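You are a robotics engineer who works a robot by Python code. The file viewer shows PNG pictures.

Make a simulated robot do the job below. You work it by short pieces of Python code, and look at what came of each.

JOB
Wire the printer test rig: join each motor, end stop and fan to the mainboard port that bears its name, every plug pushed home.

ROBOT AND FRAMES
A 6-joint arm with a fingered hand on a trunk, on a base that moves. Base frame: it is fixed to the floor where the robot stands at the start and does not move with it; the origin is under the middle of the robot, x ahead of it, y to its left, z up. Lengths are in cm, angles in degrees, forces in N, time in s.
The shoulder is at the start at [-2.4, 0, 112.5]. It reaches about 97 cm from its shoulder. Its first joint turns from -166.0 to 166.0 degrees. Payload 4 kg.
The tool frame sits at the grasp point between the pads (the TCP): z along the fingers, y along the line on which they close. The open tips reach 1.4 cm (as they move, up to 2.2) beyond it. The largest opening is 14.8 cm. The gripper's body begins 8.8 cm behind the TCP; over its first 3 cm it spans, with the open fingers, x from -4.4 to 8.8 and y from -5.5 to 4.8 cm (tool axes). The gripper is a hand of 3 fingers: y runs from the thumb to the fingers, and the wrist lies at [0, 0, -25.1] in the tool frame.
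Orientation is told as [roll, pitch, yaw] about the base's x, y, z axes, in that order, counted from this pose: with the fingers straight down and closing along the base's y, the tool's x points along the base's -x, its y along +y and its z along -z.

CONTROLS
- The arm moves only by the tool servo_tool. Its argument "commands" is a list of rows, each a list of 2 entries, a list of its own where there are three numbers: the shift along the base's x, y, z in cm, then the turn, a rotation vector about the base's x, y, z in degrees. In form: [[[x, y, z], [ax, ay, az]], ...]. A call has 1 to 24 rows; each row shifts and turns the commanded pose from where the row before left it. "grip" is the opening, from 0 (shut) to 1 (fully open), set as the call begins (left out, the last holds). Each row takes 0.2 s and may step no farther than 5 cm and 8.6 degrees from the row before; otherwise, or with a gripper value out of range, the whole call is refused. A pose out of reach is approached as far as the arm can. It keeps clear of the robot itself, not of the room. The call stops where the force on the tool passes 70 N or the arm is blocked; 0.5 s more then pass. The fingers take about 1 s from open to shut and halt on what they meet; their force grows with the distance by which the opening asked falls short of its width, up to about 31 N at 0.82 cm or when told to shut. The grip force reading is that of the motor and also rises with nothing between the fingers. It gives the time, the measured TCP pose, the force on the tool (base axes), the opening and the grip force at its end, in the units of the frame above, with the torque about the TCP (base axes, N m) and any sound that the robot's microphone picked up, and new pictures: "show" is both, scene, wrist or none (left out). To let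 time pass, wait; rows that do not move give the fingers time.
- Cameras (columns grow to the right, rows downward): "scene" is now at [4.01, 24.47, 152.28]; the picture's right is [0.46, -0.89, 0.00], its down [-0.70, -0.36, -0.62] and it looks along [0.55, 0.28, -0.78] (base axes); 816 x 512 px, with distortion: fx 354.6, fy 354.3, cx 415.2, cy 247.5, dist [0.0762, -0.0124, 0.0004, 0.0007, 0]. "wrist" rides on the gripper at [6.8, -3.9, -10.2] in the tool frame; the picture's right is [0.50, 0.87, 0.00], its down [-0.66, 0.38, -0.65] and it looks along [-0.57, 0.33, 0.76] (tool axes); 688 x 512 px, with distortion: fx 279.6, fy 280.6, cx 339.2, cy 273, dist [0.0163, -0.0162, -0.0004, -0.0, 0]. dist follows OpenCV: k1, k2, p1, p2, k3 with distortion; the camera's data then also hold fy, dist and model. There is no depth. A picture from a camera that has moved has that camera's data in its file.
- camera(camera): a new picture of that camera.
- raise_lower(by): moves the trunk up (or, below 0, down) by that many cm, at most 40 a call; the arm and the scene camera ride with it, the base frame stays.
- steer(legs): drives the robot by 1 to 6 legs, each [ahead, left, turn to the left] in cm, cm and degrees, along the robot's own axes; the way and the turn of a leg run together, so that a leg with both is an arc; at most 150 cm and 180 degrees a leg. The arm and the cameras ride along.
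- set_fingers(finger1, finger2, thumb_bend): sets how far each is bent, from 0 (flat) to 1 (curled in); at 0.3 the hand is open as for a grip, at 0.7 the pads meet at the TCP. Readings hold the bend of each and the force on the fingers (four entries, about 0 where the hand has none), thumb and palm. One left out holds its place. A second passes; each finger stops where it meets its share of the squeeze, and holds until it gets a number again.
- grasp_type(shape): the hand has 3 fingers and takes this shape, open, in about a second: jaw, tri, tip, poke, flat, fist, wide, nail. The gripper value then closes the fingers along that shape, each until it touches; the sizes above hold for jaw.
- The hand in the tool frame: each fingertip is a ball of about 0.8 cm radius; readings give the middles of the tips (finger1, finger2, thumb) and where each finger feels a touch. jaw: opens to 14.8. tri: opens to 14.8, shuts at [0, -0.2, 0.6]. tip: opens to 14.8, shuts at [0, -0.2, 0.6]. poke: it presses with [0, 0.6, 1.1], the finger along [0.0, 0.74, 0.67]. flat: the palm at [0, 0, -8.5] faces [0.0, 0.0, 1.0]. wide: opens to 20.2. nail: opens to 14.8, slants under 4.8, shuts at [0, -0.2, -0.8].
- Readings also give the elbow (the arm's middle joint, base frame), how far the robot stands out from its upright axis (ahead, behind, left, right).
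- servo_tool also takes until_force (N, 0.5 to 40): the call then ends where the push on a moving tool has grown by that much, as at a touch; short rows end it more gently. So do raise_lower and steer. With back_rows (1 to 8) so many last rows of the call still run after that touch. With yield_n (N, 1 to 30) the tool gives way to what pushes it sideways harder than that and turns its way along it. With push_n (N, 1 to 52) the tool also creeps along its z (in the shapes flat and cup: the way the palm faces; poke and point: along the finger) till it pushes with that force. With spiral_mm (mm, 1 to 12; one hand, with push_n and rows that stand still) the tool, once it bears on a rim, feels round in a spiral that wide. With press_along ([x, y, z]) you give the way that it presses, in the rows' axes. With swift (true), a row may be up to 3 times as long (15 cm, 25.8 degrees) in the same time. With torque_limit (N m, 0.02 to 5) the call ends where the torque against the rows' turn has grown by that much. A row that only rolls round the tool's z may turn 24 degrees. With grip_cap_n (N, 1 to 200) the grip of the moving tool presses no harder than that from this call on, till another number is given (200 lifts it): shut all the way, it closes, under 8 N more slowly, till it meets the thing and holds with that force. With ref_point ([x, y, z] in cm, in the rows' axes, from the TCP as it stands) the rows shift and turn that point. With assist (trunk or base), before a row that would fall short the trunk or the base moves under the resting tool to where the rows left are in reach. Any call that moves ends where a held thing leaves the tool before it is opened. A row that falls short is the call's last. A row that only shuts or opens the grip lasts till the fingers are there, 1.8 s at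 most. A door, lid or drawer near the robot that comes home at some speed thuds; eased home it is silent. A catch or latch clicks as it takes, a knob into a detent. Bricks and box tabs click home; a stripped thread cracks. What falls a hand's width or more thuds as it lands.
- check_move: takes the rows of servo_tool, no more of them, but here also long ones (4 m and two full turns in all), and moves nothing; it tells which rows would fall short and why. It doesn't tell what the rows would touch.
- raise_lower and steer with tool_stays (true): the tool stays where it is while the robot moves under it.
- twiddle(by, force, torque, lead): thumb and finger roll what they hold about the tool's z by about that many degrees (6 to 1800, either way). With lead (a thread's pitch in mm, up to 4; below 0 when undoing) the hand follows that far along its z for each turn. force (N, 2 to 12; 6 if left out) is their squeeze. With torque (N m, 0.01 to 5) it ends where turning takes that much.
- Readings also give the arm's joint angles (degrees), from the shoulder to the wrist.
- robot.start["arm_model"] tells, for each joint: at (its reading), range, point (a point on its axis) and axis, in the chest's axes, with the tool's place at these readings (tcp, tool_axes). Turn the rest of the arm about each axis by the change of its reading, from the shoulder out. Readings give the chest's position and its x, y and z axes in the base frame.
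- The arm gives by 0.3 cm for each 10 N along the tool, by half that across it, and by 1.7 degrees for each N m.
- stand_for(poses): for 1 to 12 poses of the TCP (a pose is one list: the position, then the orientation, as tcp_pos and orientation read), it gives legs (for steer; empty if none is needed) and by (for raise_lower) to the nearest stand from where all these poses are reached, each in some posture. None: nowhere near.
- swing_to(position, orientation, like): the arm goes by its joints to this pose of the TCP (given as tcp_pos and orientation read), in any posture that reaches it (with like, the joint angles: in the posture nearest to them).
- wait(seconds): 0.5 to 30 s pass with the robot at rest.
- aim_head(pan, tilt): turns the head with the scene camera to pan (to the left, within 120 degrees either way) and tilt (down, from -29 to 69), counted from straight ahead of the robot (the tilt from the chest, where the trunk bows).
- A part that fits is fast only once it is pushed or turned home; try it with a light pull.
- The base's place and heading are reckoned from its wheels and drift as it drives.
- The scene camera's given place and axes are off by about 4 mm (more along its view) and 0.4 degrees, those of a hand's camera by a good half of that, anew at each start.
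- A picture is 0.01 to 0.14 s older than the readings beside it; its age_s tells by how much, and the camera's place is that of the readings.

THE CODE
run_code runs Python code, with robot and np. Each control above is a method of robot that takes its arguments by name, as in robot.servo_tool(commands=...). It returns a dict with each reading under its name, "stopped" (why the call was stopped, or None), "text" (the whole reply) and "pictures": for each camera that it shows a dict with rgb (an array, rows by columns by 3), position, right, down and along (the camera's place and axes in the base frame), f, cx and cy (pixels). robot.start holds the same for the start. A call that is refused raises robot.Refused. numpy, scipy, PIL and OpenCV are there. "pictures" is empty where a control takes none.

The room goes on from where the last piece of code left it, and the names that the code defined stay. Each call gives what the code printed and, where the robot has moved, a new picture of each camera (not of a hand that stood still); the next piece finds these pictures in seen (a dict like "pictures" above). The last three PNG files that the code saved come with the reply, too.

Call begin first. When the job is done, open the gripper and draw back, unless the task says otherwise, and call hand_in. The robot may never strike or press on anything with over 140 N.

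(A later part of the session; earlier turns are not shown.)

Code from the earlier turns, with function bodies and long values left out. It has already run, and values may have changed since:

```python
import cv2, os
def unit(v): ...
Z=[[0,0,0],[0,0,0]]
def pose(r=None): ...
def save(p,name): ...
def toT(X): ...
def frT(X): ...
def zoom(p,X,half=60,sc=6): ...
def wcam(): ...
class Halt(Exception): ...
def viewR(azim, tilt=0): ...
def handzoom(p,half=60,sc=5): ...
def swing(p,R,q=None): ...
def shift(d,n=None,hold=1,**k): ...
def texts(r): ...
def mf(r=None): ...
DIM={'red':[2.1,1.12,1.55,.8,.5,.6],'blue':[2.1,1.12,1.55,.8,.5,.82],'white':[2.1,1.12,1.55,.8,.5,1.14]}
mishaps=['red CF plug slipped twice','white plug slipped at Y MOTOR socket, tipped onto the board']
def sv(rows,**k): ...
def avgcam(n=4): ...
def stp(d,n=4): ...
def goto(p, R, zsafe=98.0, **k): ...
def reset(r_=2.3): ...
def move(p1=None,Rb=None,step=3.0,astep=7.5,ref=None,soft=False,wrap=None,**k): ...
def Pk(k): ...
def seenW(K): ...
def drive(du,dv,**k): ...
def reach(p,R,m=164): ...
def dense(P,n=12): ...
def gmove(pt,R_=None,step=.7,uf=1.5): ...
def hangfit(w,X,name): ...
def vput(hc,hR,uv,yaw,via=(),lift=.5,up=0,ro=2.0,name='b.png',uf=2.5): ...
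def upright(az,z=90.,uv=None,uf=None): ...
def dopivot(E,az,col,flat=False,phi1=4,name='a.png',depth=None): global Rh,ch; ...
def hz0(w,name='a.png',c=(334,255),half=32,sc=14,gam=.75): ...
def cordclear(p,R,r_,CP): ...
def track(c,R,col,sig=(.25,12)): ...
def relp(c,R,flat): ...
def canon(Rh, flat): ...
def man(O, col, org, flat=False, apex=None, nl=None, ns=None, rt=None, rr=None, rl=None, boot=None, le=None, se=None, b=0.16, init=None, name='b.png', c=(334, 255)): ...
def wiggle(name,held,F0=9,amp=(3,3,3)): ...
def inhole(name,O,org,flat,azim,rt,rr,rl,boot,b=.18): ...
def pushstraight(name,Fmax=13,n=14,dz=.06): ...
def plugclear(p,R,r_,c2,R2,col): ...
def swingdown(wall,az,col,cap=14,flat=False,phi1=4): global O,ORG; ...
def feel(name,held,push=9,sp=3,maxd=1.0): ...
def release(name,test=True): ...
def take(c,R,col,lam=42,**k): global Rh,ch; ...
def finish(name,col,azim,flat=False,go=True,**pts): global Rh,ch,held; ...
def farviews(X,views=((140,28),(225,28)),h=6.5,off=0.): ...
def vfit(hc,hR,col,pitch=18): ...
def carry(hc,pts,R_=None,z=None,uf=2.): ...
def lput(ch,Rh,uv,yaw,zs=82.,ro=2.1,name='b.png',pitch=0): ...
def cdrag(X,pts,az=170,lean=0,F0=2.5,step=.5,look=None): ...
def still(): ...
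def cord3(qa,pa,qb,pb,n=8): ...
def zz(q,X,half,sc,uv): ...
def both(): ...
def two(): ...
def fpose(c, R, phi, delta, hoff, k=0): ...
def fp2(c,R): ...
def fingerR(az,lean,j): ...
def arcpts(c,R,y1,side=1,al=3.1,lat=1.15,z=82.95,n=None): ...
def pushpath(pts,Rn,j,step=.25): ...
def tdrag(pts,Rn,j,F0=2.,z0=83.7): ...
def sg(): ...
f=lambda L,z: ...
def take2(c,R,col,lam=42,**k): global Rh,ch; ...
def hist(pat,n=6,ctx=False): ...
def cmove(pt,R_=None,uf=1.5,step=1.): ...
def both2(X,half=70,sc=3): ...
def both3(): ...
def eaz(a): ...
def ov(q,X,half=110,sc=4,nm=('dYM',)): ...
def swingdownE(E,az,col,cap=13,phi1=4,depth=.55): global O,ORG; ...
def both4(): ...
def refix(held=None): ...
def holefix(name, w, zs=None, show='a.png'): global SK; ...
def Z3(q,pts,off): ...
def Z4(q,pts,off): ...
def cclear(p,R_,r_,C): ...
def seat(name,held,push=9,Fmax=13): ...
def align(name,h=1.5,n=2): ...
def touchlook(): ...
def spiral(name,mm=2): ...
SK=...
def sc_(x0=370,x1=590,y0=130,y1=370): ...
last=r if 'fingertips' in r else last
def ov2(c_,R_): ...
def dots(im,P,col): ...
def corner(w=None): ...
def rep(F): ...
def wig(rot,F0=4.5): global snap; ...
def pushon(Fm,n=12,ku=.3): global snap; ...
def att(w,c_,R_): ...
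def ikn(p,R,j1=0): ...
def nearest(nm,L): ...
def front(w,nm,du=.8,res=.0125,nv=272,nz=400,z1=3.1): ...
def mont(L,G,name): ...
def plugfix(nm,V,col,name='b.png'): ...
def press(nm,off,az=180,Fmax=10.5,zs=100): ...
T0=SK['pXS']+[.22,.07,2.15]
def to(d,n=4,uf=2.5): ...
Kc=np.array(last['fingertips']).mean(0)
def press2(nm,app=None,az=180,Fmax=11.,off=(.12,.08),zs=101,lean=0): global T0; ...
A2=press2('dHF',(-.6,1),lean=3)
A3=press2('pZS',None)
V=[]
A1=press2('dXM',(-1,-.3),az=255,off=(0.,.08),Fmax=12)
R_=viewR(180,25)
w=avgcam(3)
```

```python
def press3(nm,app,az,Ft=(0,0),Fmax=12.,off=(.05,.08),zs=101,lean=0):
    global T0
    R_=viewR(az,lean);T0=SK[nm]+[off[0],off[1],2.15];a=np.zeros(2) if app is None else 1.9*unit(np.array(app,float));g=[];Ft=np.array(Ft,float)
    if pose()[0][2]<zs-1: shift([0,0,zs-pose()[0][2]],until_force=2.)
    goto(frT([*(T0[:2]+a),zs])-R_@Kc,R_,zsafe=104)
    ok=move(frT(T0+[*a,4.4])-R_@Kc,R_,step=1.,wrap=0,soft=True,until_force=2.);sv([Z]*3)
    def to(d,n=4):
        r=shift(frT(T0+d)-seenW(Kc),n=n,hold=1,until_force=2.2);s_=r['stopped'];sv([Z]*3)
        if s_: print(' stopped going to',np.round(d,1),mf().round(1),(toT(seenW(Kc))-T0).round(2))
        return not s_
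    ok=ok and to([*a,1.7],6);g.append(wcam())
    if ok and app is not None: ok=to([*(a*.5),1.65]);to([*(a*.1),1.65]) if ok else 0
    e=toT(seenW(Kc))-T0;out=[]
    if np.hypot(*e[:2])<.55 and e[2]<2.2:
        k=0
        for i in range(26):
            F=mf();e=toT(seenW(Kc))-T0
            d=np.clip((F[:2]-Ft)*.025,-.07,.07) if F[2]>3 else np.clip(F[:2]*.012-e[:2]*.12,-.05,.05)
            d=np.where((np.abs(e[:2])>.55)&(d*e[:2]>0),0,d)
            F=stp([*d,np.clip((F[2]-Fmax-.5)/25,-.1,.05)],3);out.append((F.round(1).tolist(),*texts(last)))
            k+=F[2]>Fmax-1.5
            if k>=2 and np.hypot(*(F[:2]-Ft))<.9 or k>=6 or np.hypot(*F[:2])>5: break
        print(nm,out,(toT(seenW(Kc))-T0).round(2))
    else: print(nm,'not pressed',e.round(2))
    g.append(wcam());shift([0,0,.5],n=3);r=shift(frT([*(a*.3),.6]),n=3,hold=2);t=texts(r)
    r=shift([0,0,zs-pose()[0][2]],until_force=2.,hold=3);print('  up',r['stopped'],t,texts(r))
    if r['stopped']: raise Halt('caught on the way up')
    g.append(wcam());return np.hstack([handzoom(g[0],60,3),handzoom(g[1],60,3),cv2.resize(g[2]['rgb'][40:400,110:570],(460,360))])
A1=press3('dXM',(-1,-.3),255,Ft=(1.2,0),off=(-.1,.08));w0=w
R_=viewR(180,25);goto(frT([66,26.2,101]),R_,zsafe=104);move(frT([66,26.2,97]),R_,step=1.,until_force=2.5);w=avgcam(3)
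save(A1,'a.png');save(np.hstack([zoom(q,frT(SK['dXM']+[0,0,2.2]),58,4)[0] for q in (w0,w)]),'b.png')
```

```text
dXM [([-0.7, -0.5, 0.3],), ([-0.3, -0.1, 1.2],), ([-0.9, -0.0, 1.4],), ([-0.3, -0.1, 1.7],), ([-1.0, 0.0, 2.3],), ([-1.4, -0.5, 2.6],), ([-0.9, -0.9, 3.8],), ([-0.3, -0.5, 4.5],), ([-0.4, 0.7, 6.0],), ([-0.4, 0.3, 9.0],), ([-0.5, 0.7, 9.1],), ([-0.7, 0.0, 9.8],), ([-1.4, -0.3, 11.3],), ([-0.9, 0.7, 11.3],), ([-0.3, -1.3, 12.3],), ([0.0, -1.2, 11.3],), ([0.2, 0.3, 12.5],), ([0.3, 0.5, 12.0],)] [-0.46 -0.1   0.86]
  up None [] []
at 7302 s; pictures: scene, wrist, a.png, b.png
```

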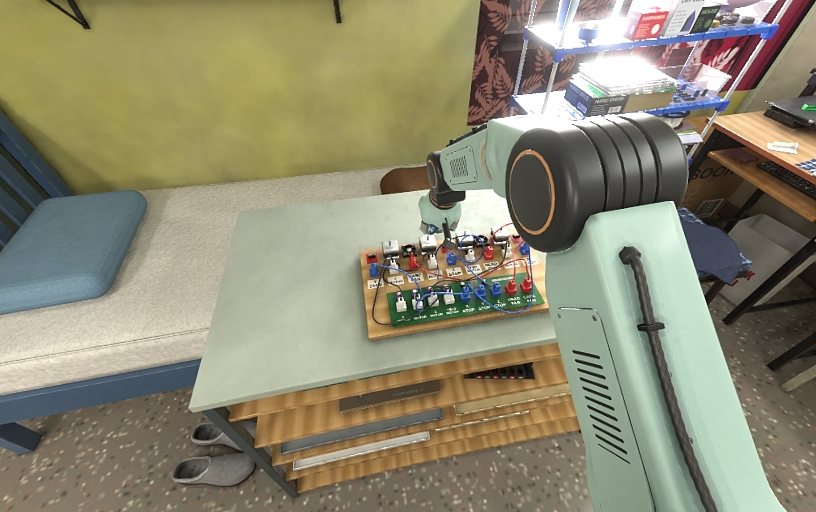

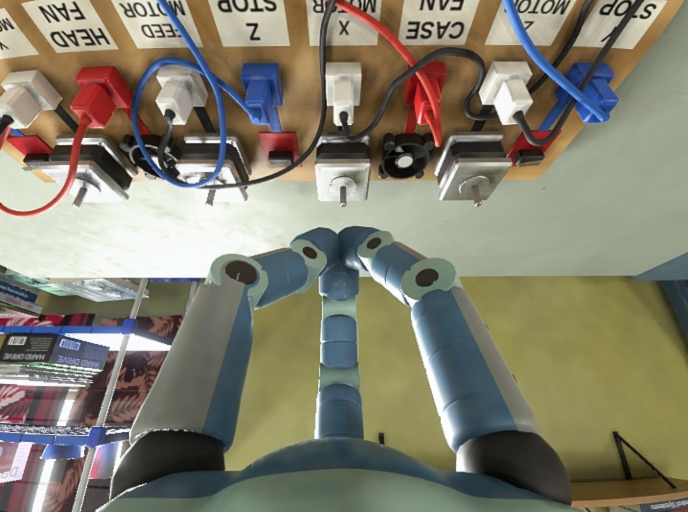

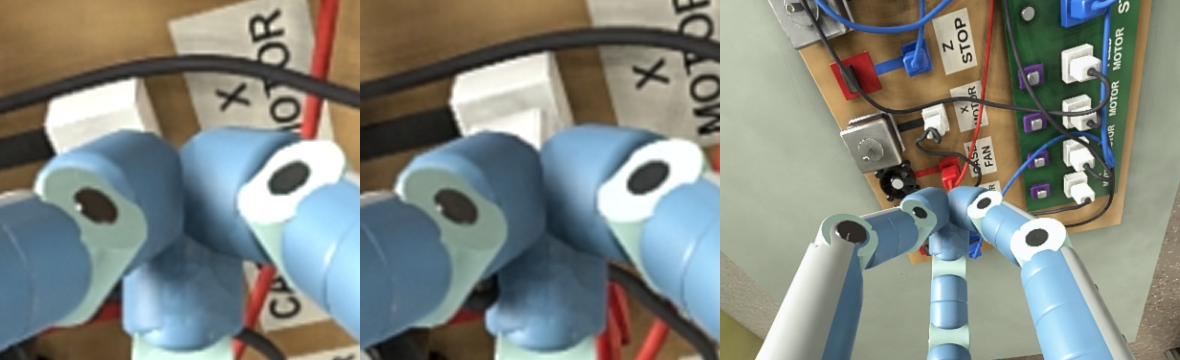

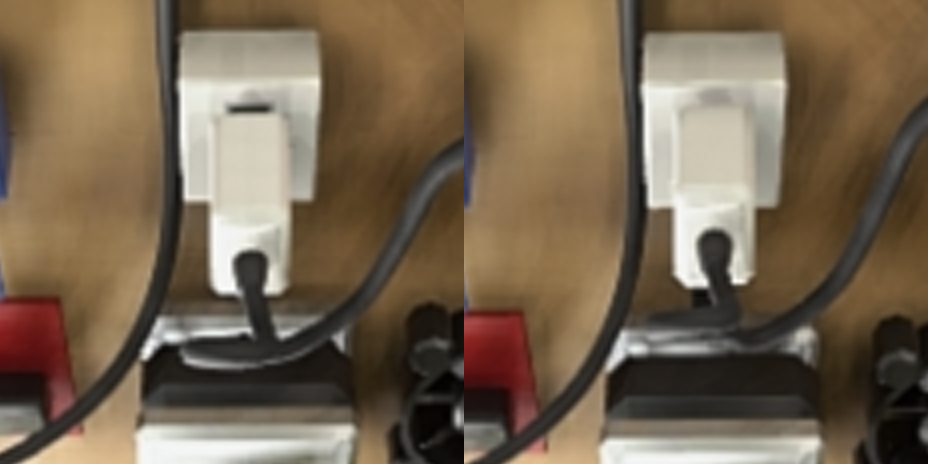

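```python
A1=press3('pYM',(1,-.2),180,Ft=(0,0),off=(.1,.08));save(A1,'a.png')
```

```text
pYM [([1.5, -0.8, 0.7],), ([0.9, 0.0, 1.6],), ([0.2, -0.0, 3.1],), ([0.9, -0.4, 3.4],), ([-0.2, 0.1, 4.9],), ([0.0, -0.1, 5.5],), ([0.2, -0.2, 6.6],), ([0.1, -0.2, 6.9],), ([0.5, -0.8, 8.9],), ([0.6, -0.9, 10.8],), ([-0.6, -0.5, 11.4],)] [ 0.27 -0.02  1.1 ]
  up None [] []
at 7333 s; pictures: scene, wrist, a.png
```

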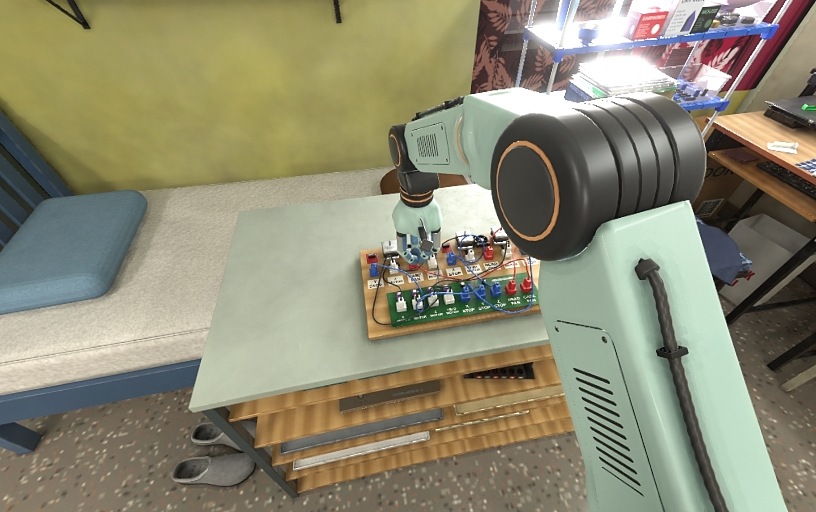

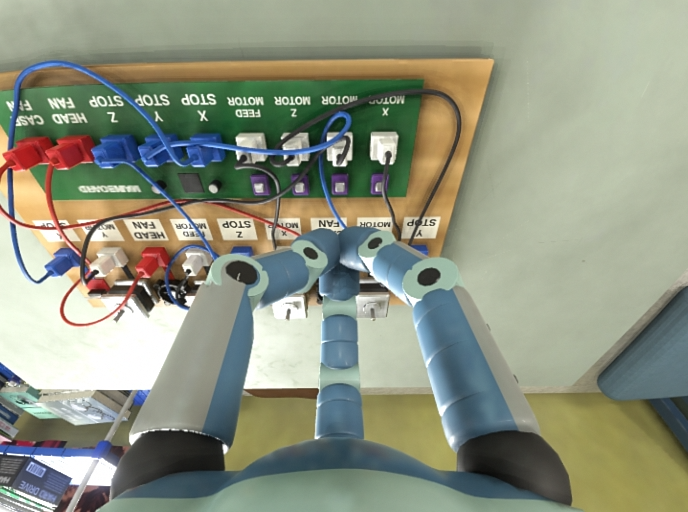

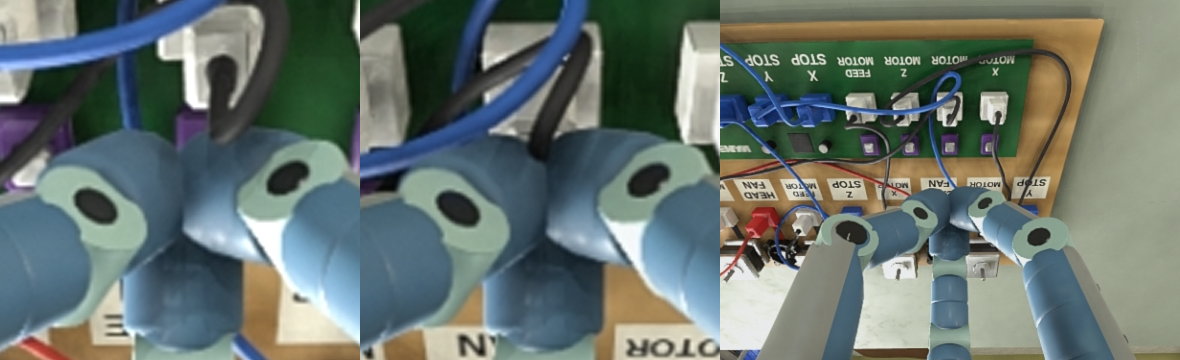

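```python
def lowviews():
    if pose()[0][2]<105: shift([0,0,106-pose()[0][2]],until_force=2.)
    goto(frT([53,21,106]),viewR(180,0),zsafe=106);reset(3.5)
    swing(frT([48,21,106]),viewR(180,50),q=[2,5,0,135,-5,-18,-56]);Rv=viewR(180,52);LP=[];LD=[]
    move(frT([49,21,96.5]),Rv,step=1.5,wrap=0,until_force=3.)
    for v in (19,13,7,13,20,27,34):
        move(frT([49,v,96.5]),Rv,step=1.5,wrap=0,until_force=3.);sv([Z]*3);LP.append(avgcam(6))
    Rv=viewR(180,52);move(frT([50,34,101]),Rv,step=1.5,wrap=0,until_force=3.)
    for v in (39,29,20,11,2):
        move(frT([57,v,101]),Rv,step=1.5,wrap=0,until_force=3.);sv([Z]*3);LD.append(avgcam(6))
    return LP,LD
LP,LD=lowviews()
mont(LP,(('pXM','pYM','pZM','pFM','pXM'),('pXS','pYS','pZS','pHF','pCF')),'a.png')
mont(LD,(('dXM','dYM','dZM','dFM','dXM'),('dXS','dYS','dZS','dHF','dCF')),'b.png')
```

```text
at 7397 s; pictures: scene, wrist, a.png, b.png
```

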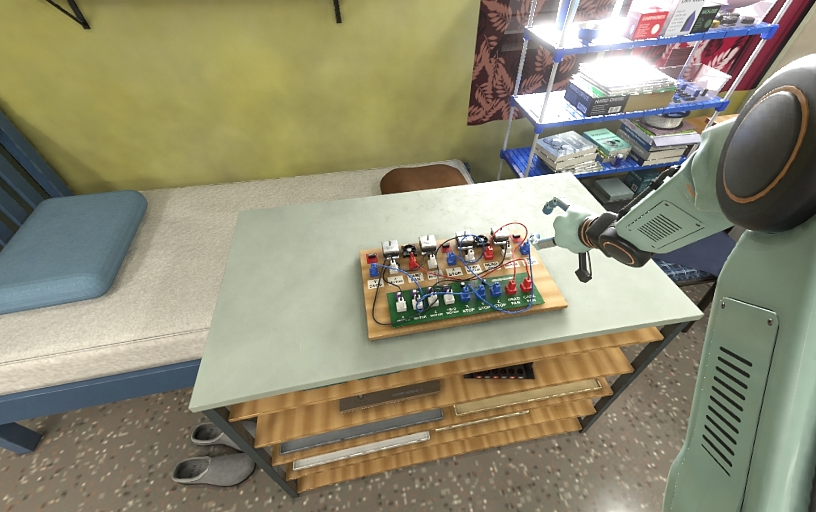

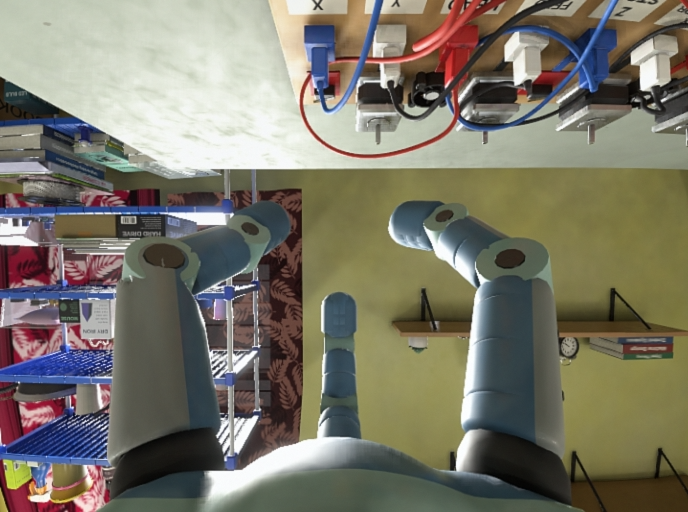

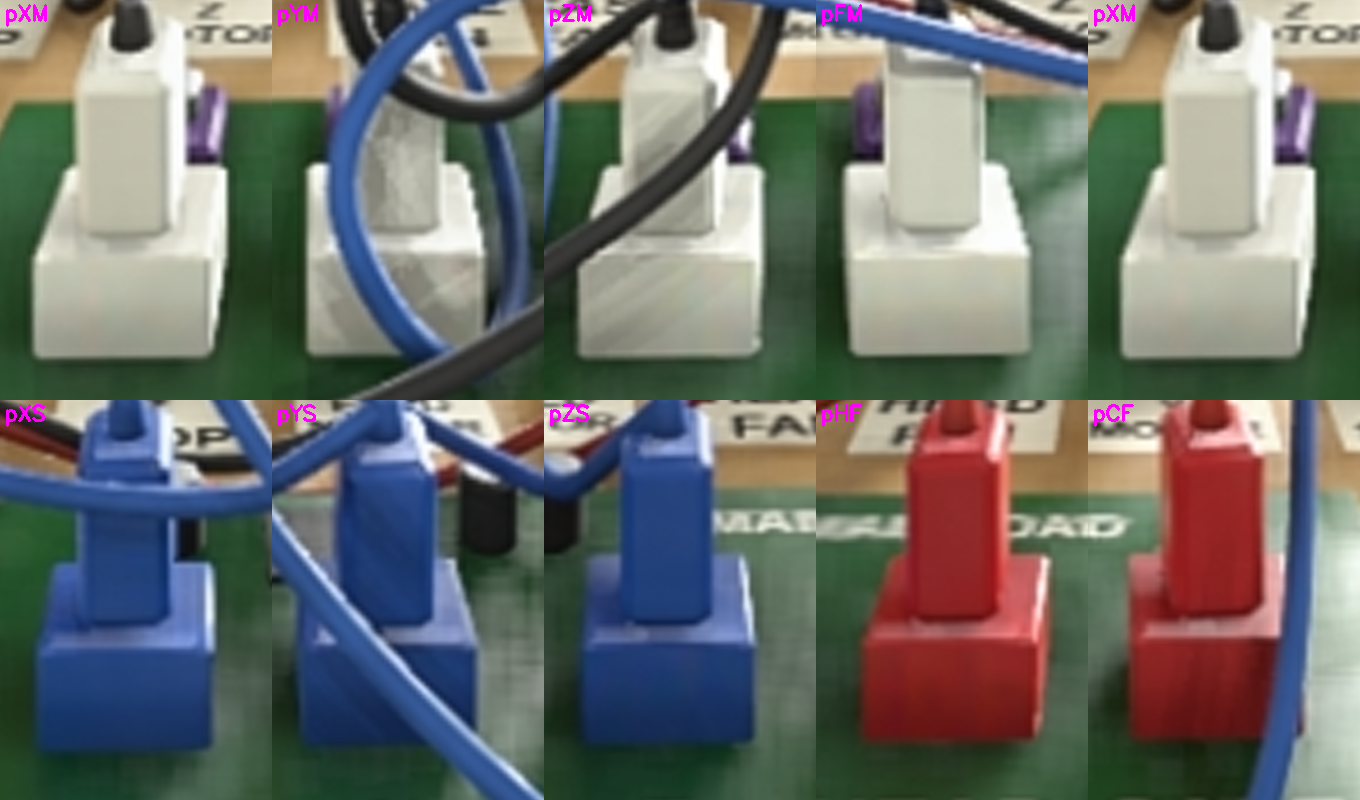

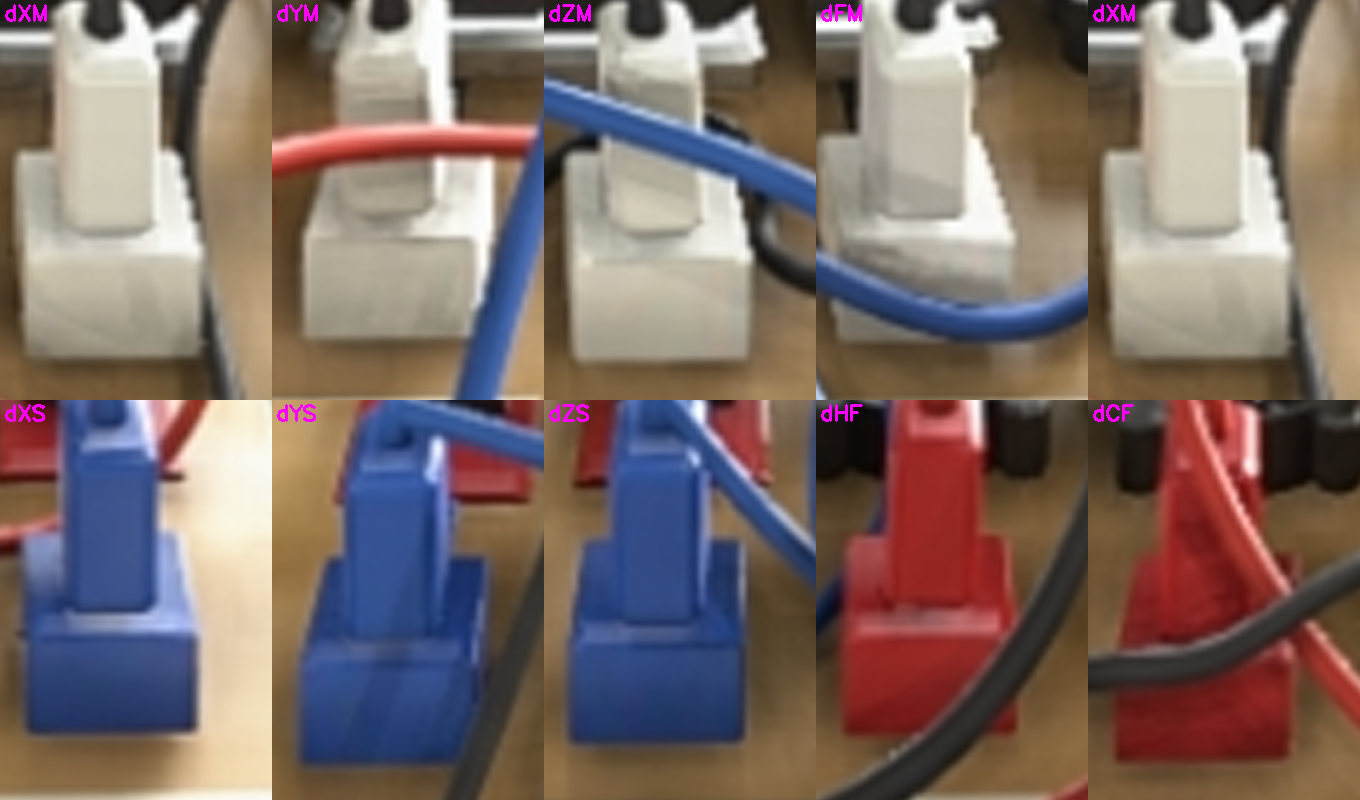

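```python
def backup():
    v=toT(pose()[0])[1];move(frT([52,(v+21)/2,104]),viewR(180,52),step=2,wrap=0,until_force=3.);move(frT([48,21,106]),viewR(180,50),step=2,wrap=0,until_force=3.)
    swing(frT([53,21,106]),viewR(180,0));sv([Z]*7,grip=0.,grip_cap_n=6)
backup();Kc=np.array(last['fingertips']).mean(0)
A1=press3('dHF',(-.6,1),180,Ft=(1.,0),off=(-.05,.12),lean=3);save(A1,'a.png')
```

```text
stopped going to [-0.1  0.2  1.6] [-1.4  1.2  0.2] [-0.02  0.27  1.54]
dHF [([-1.3, 1.3, 0.1],), ([-0.6, 1.5, 2.3],), ([-1.2, 1.0, 3.4],), ([-0.4, 1.1, 4.3],), ([-0.4, 0.9, 5.6],), ([-0.7, 1.1, 3.6],), ([-0.6, 0.7, 3.1],), ([-0.6, 0.5, 5.4],), ([0.1, 0.1, 6.2],), ([0.7, 1.0, 9.8],), ([0.5, 1.1, 9.7],), ([-0.0, 2.3, 11.6],), ([1.3, 1.5, 11.8],), ([1.2, 1.8, 11.8],), ([1.2, 1.6, 11.8],), ([0.4, 1.2, 11.7],), ([0.1, 1.5, 11.9],)] [-0.33  0.56  0.89]
  up None [] []
at 7449 s; pictures: scene, wrist, a.png
```

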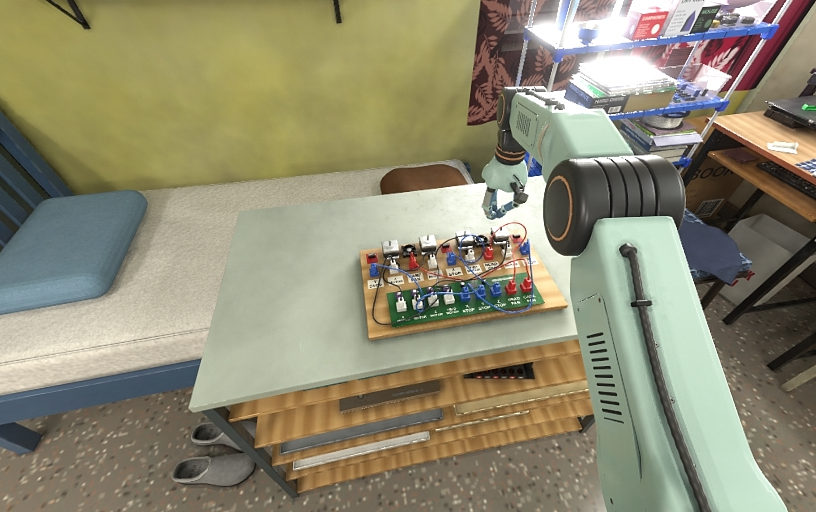

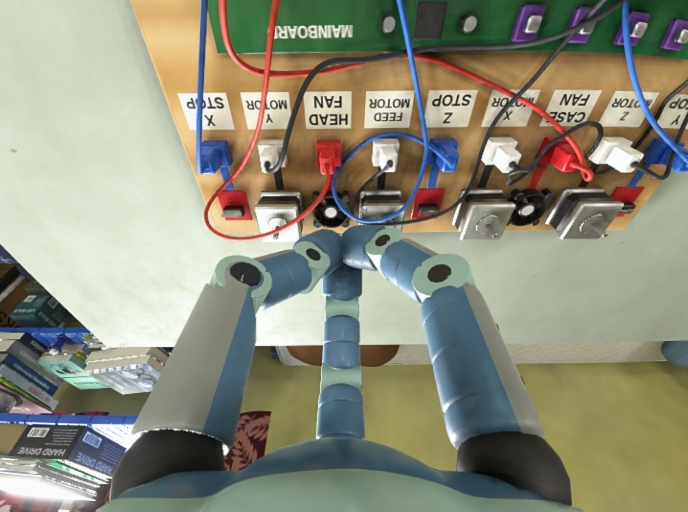

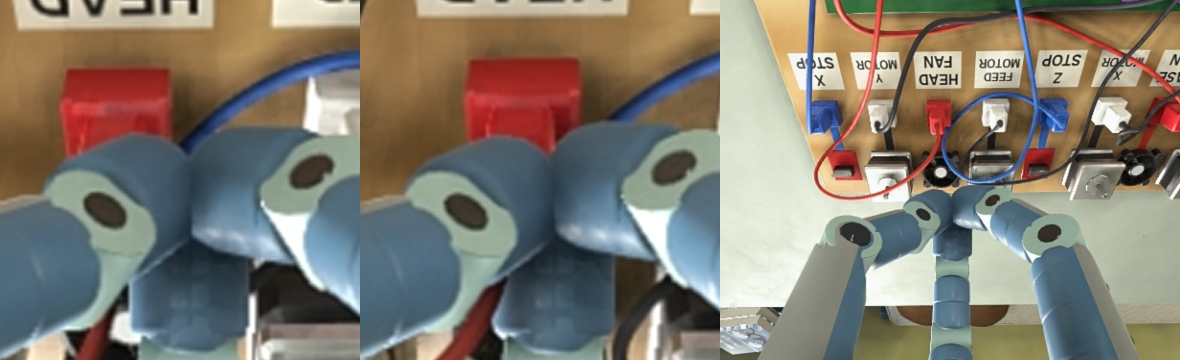

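```python
shift([0,0,5]);goto(frT([53,21,106]),viewR(180,0),zsafe=106);reset(3.5)
swing(frT([48,21,106]),viewR(180,50),q=[2,5,0,135,-5,-18,-56]);Rv=viewR(180,52);LE=[]
move(frT([52,21,101]),Rv,step=1.5,wrap=0,until_force=3.)
for q in ((57,11,101),(53,11,99),(53,21,99),(53,32,99),(57,35,101),(60,32,102)):
    move(frT(q),Rv,step=1.5,wrap=0,until_force=3.);sv([Z]*3);LE.append(avgcam(6))
save(np.vstack([np.hstack([front(LE[0],'dHF'),front(LE[1],'dHF'),front(LE[0],'dFM'),front(LE[1],'dFM'),front(LE[1],'dYM')]),np.hstack([front(LE[3],'dCF'),front(LE[4],'dCF'),front(LE[2],'dCF'),front(LE[4],'dZM'),front(LE[3],'dXM')])]),'a.png')
```

```text
at 7486 s; pictures: scene, wrist, a.png
```

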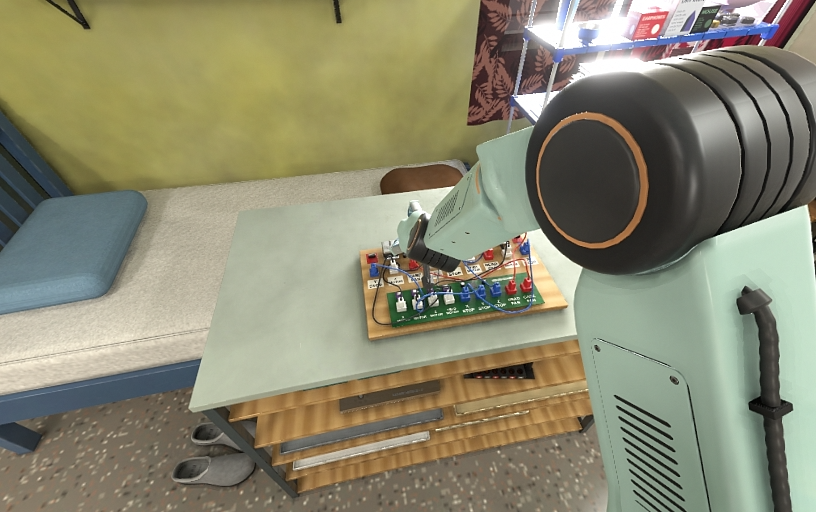

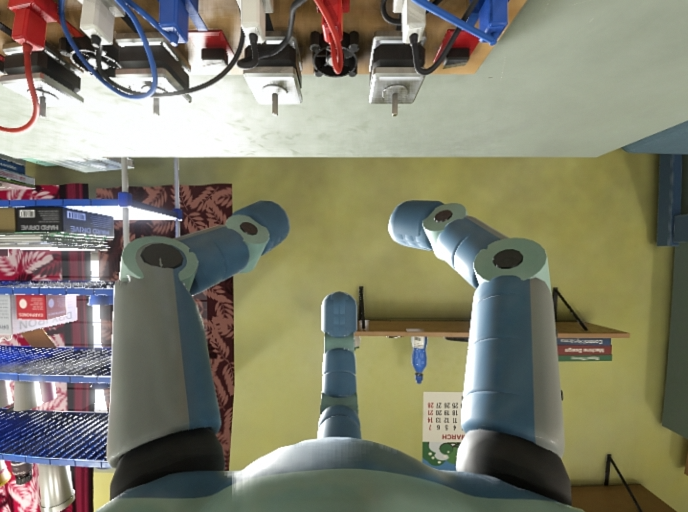

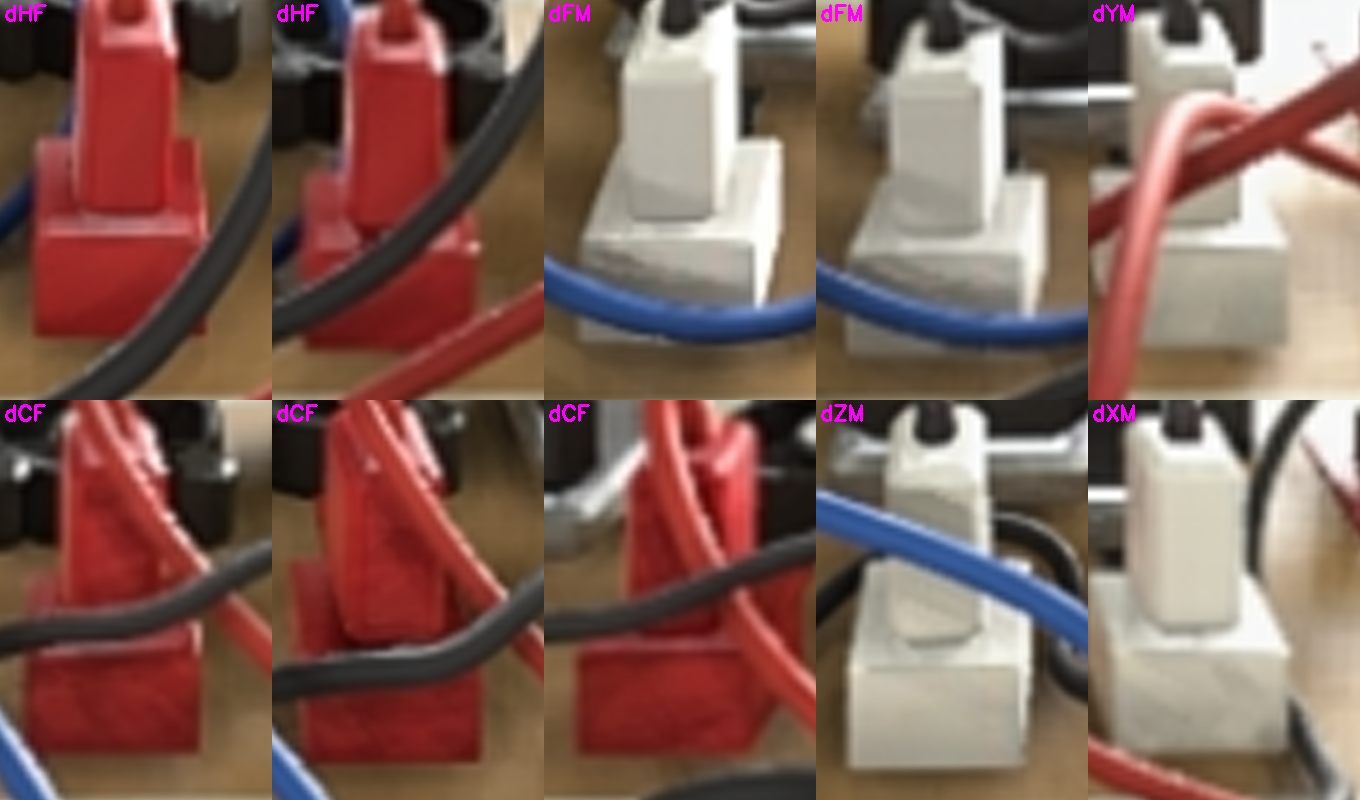

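```python
move(frT([52,26,105]),viewR(180,52),step=2,wrap=0,until_force=3.);move(frT([48,21,107]),viewR(180,50),step=2,wrap=0,until_force=3.)
swing(frT([50,21,110]),viewR(180,0));sv([Z]*7,grip=1.,grip_cap_n=200)
move(frT([42,6,114]),viewR(180,0),step=3,wrap=0,until_force=3.)
drive(-8,0)
r=robot.wait(seconds=10);print(texts(r),r['gripper_width'],toT(r['tcp_pos']),r['mean force'])
s=robot.camera(camera='scene')['pictures']['scene']; save(zoom(s,frT([60,20,85]),115,5)[0],'a.png'); print(*mishaps,sep='\n')
```

```text
base [-9.36 22.08] 24.4 None
[] 14.62 [ 33.97   5.82 114.05] [-0.01, -0.01, -0.03]
red CF plug slipped twice
white plug slipped at Y MOTOR socket, tipped onto the board
white plug popped out of the pinch at Y MOTOR socket (landed on fingers)
white plug dropped ~1 cm on the table twice during grip tests
white plug dropped ~3 cm on table in another grip test
white plug pushed out of grip 1 cm over table
finger link pressed on Y motor top edge with ~5 N (inferred from torque) while pushing the plug
opening finger pressed on Y motor edge with ~14 N
thumb pressed board right edge ~8 N while trying to draw plug A away
white plug A shot out of the pinch at the Y MOTOR port when the grip was tightened, landed ~10 cm away on the mainboard
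white plug A slipped out at the board front edge (1 cm)
white plug A swung off the board corner onto the table on its cord (about 2 cm)
red HF plug: pivot against the pHF housing failed (2.5 N), plug set down again, fell ~1 cm onto its side; one unintended full turn of the hand dragged its other end 17 cm
red HF plug slipped from a weak pinch, 1 cm, on the table
white plug A was squeezed out of the pinch above the feed motor but stayed caught by its cord; plug pressed on the feed motor shaft with up to 8 N
while lifting the white lead by its cord, its other plug was pulled out of the Y MOTOR socket (pop)
opening finger touched the X motor edge with ~4 N
moving a white lead dragged the blue lead lying across it by about 15 cm
white FM lead: free plug was pushed over the table front edge by its stiff cord and dangled; lifted back
white FM plug squeezed out of the fingers at the device socket
white YM plug squeezed out at the Y MOTOR port; fingers then pressed there with ~15 N (thumb 26 N)
blue X STOP cord caught on thumb after release and was lifted taut (1.7 N)
finger leaned on X MOTOR cord loop (<3 N) and tipped that seated plug a little; pressed home again
at 7517 s; pictures: scene, wrist, a.png
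```

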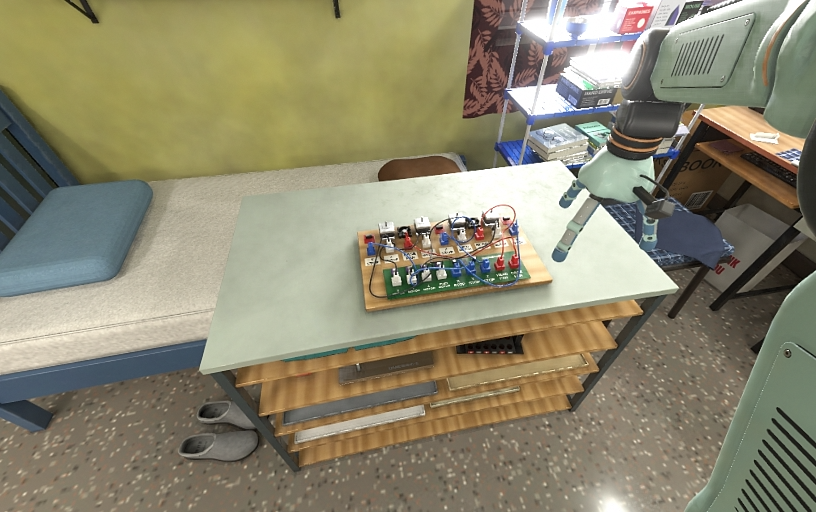

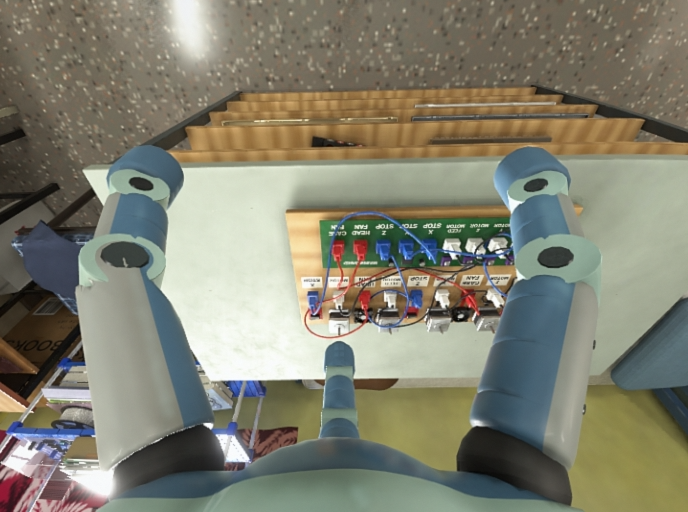

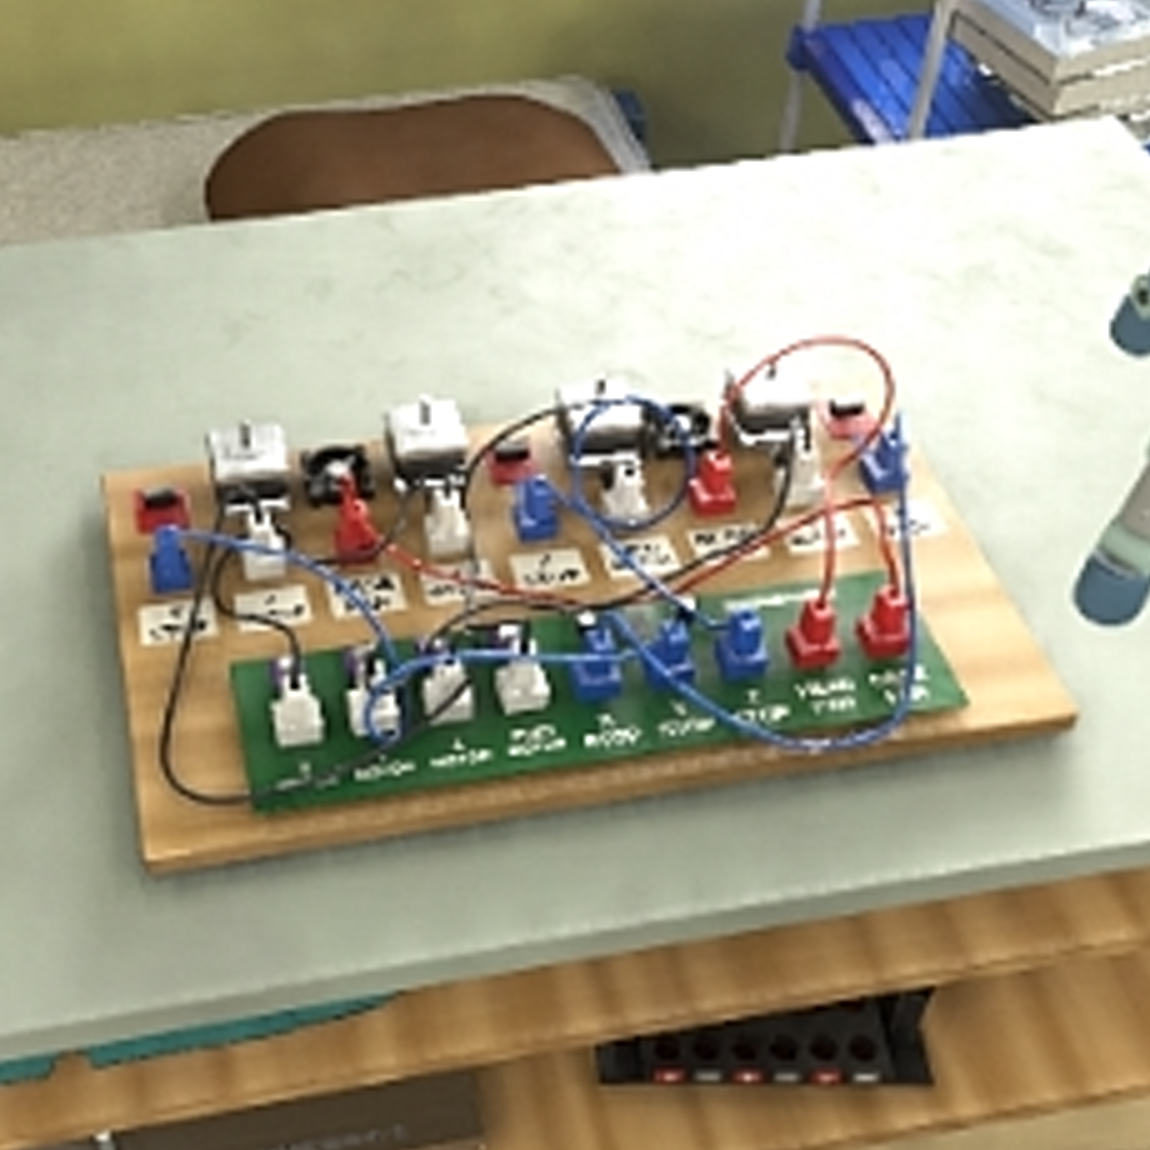

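Request:
hand_in()

```text
Handed in.
```

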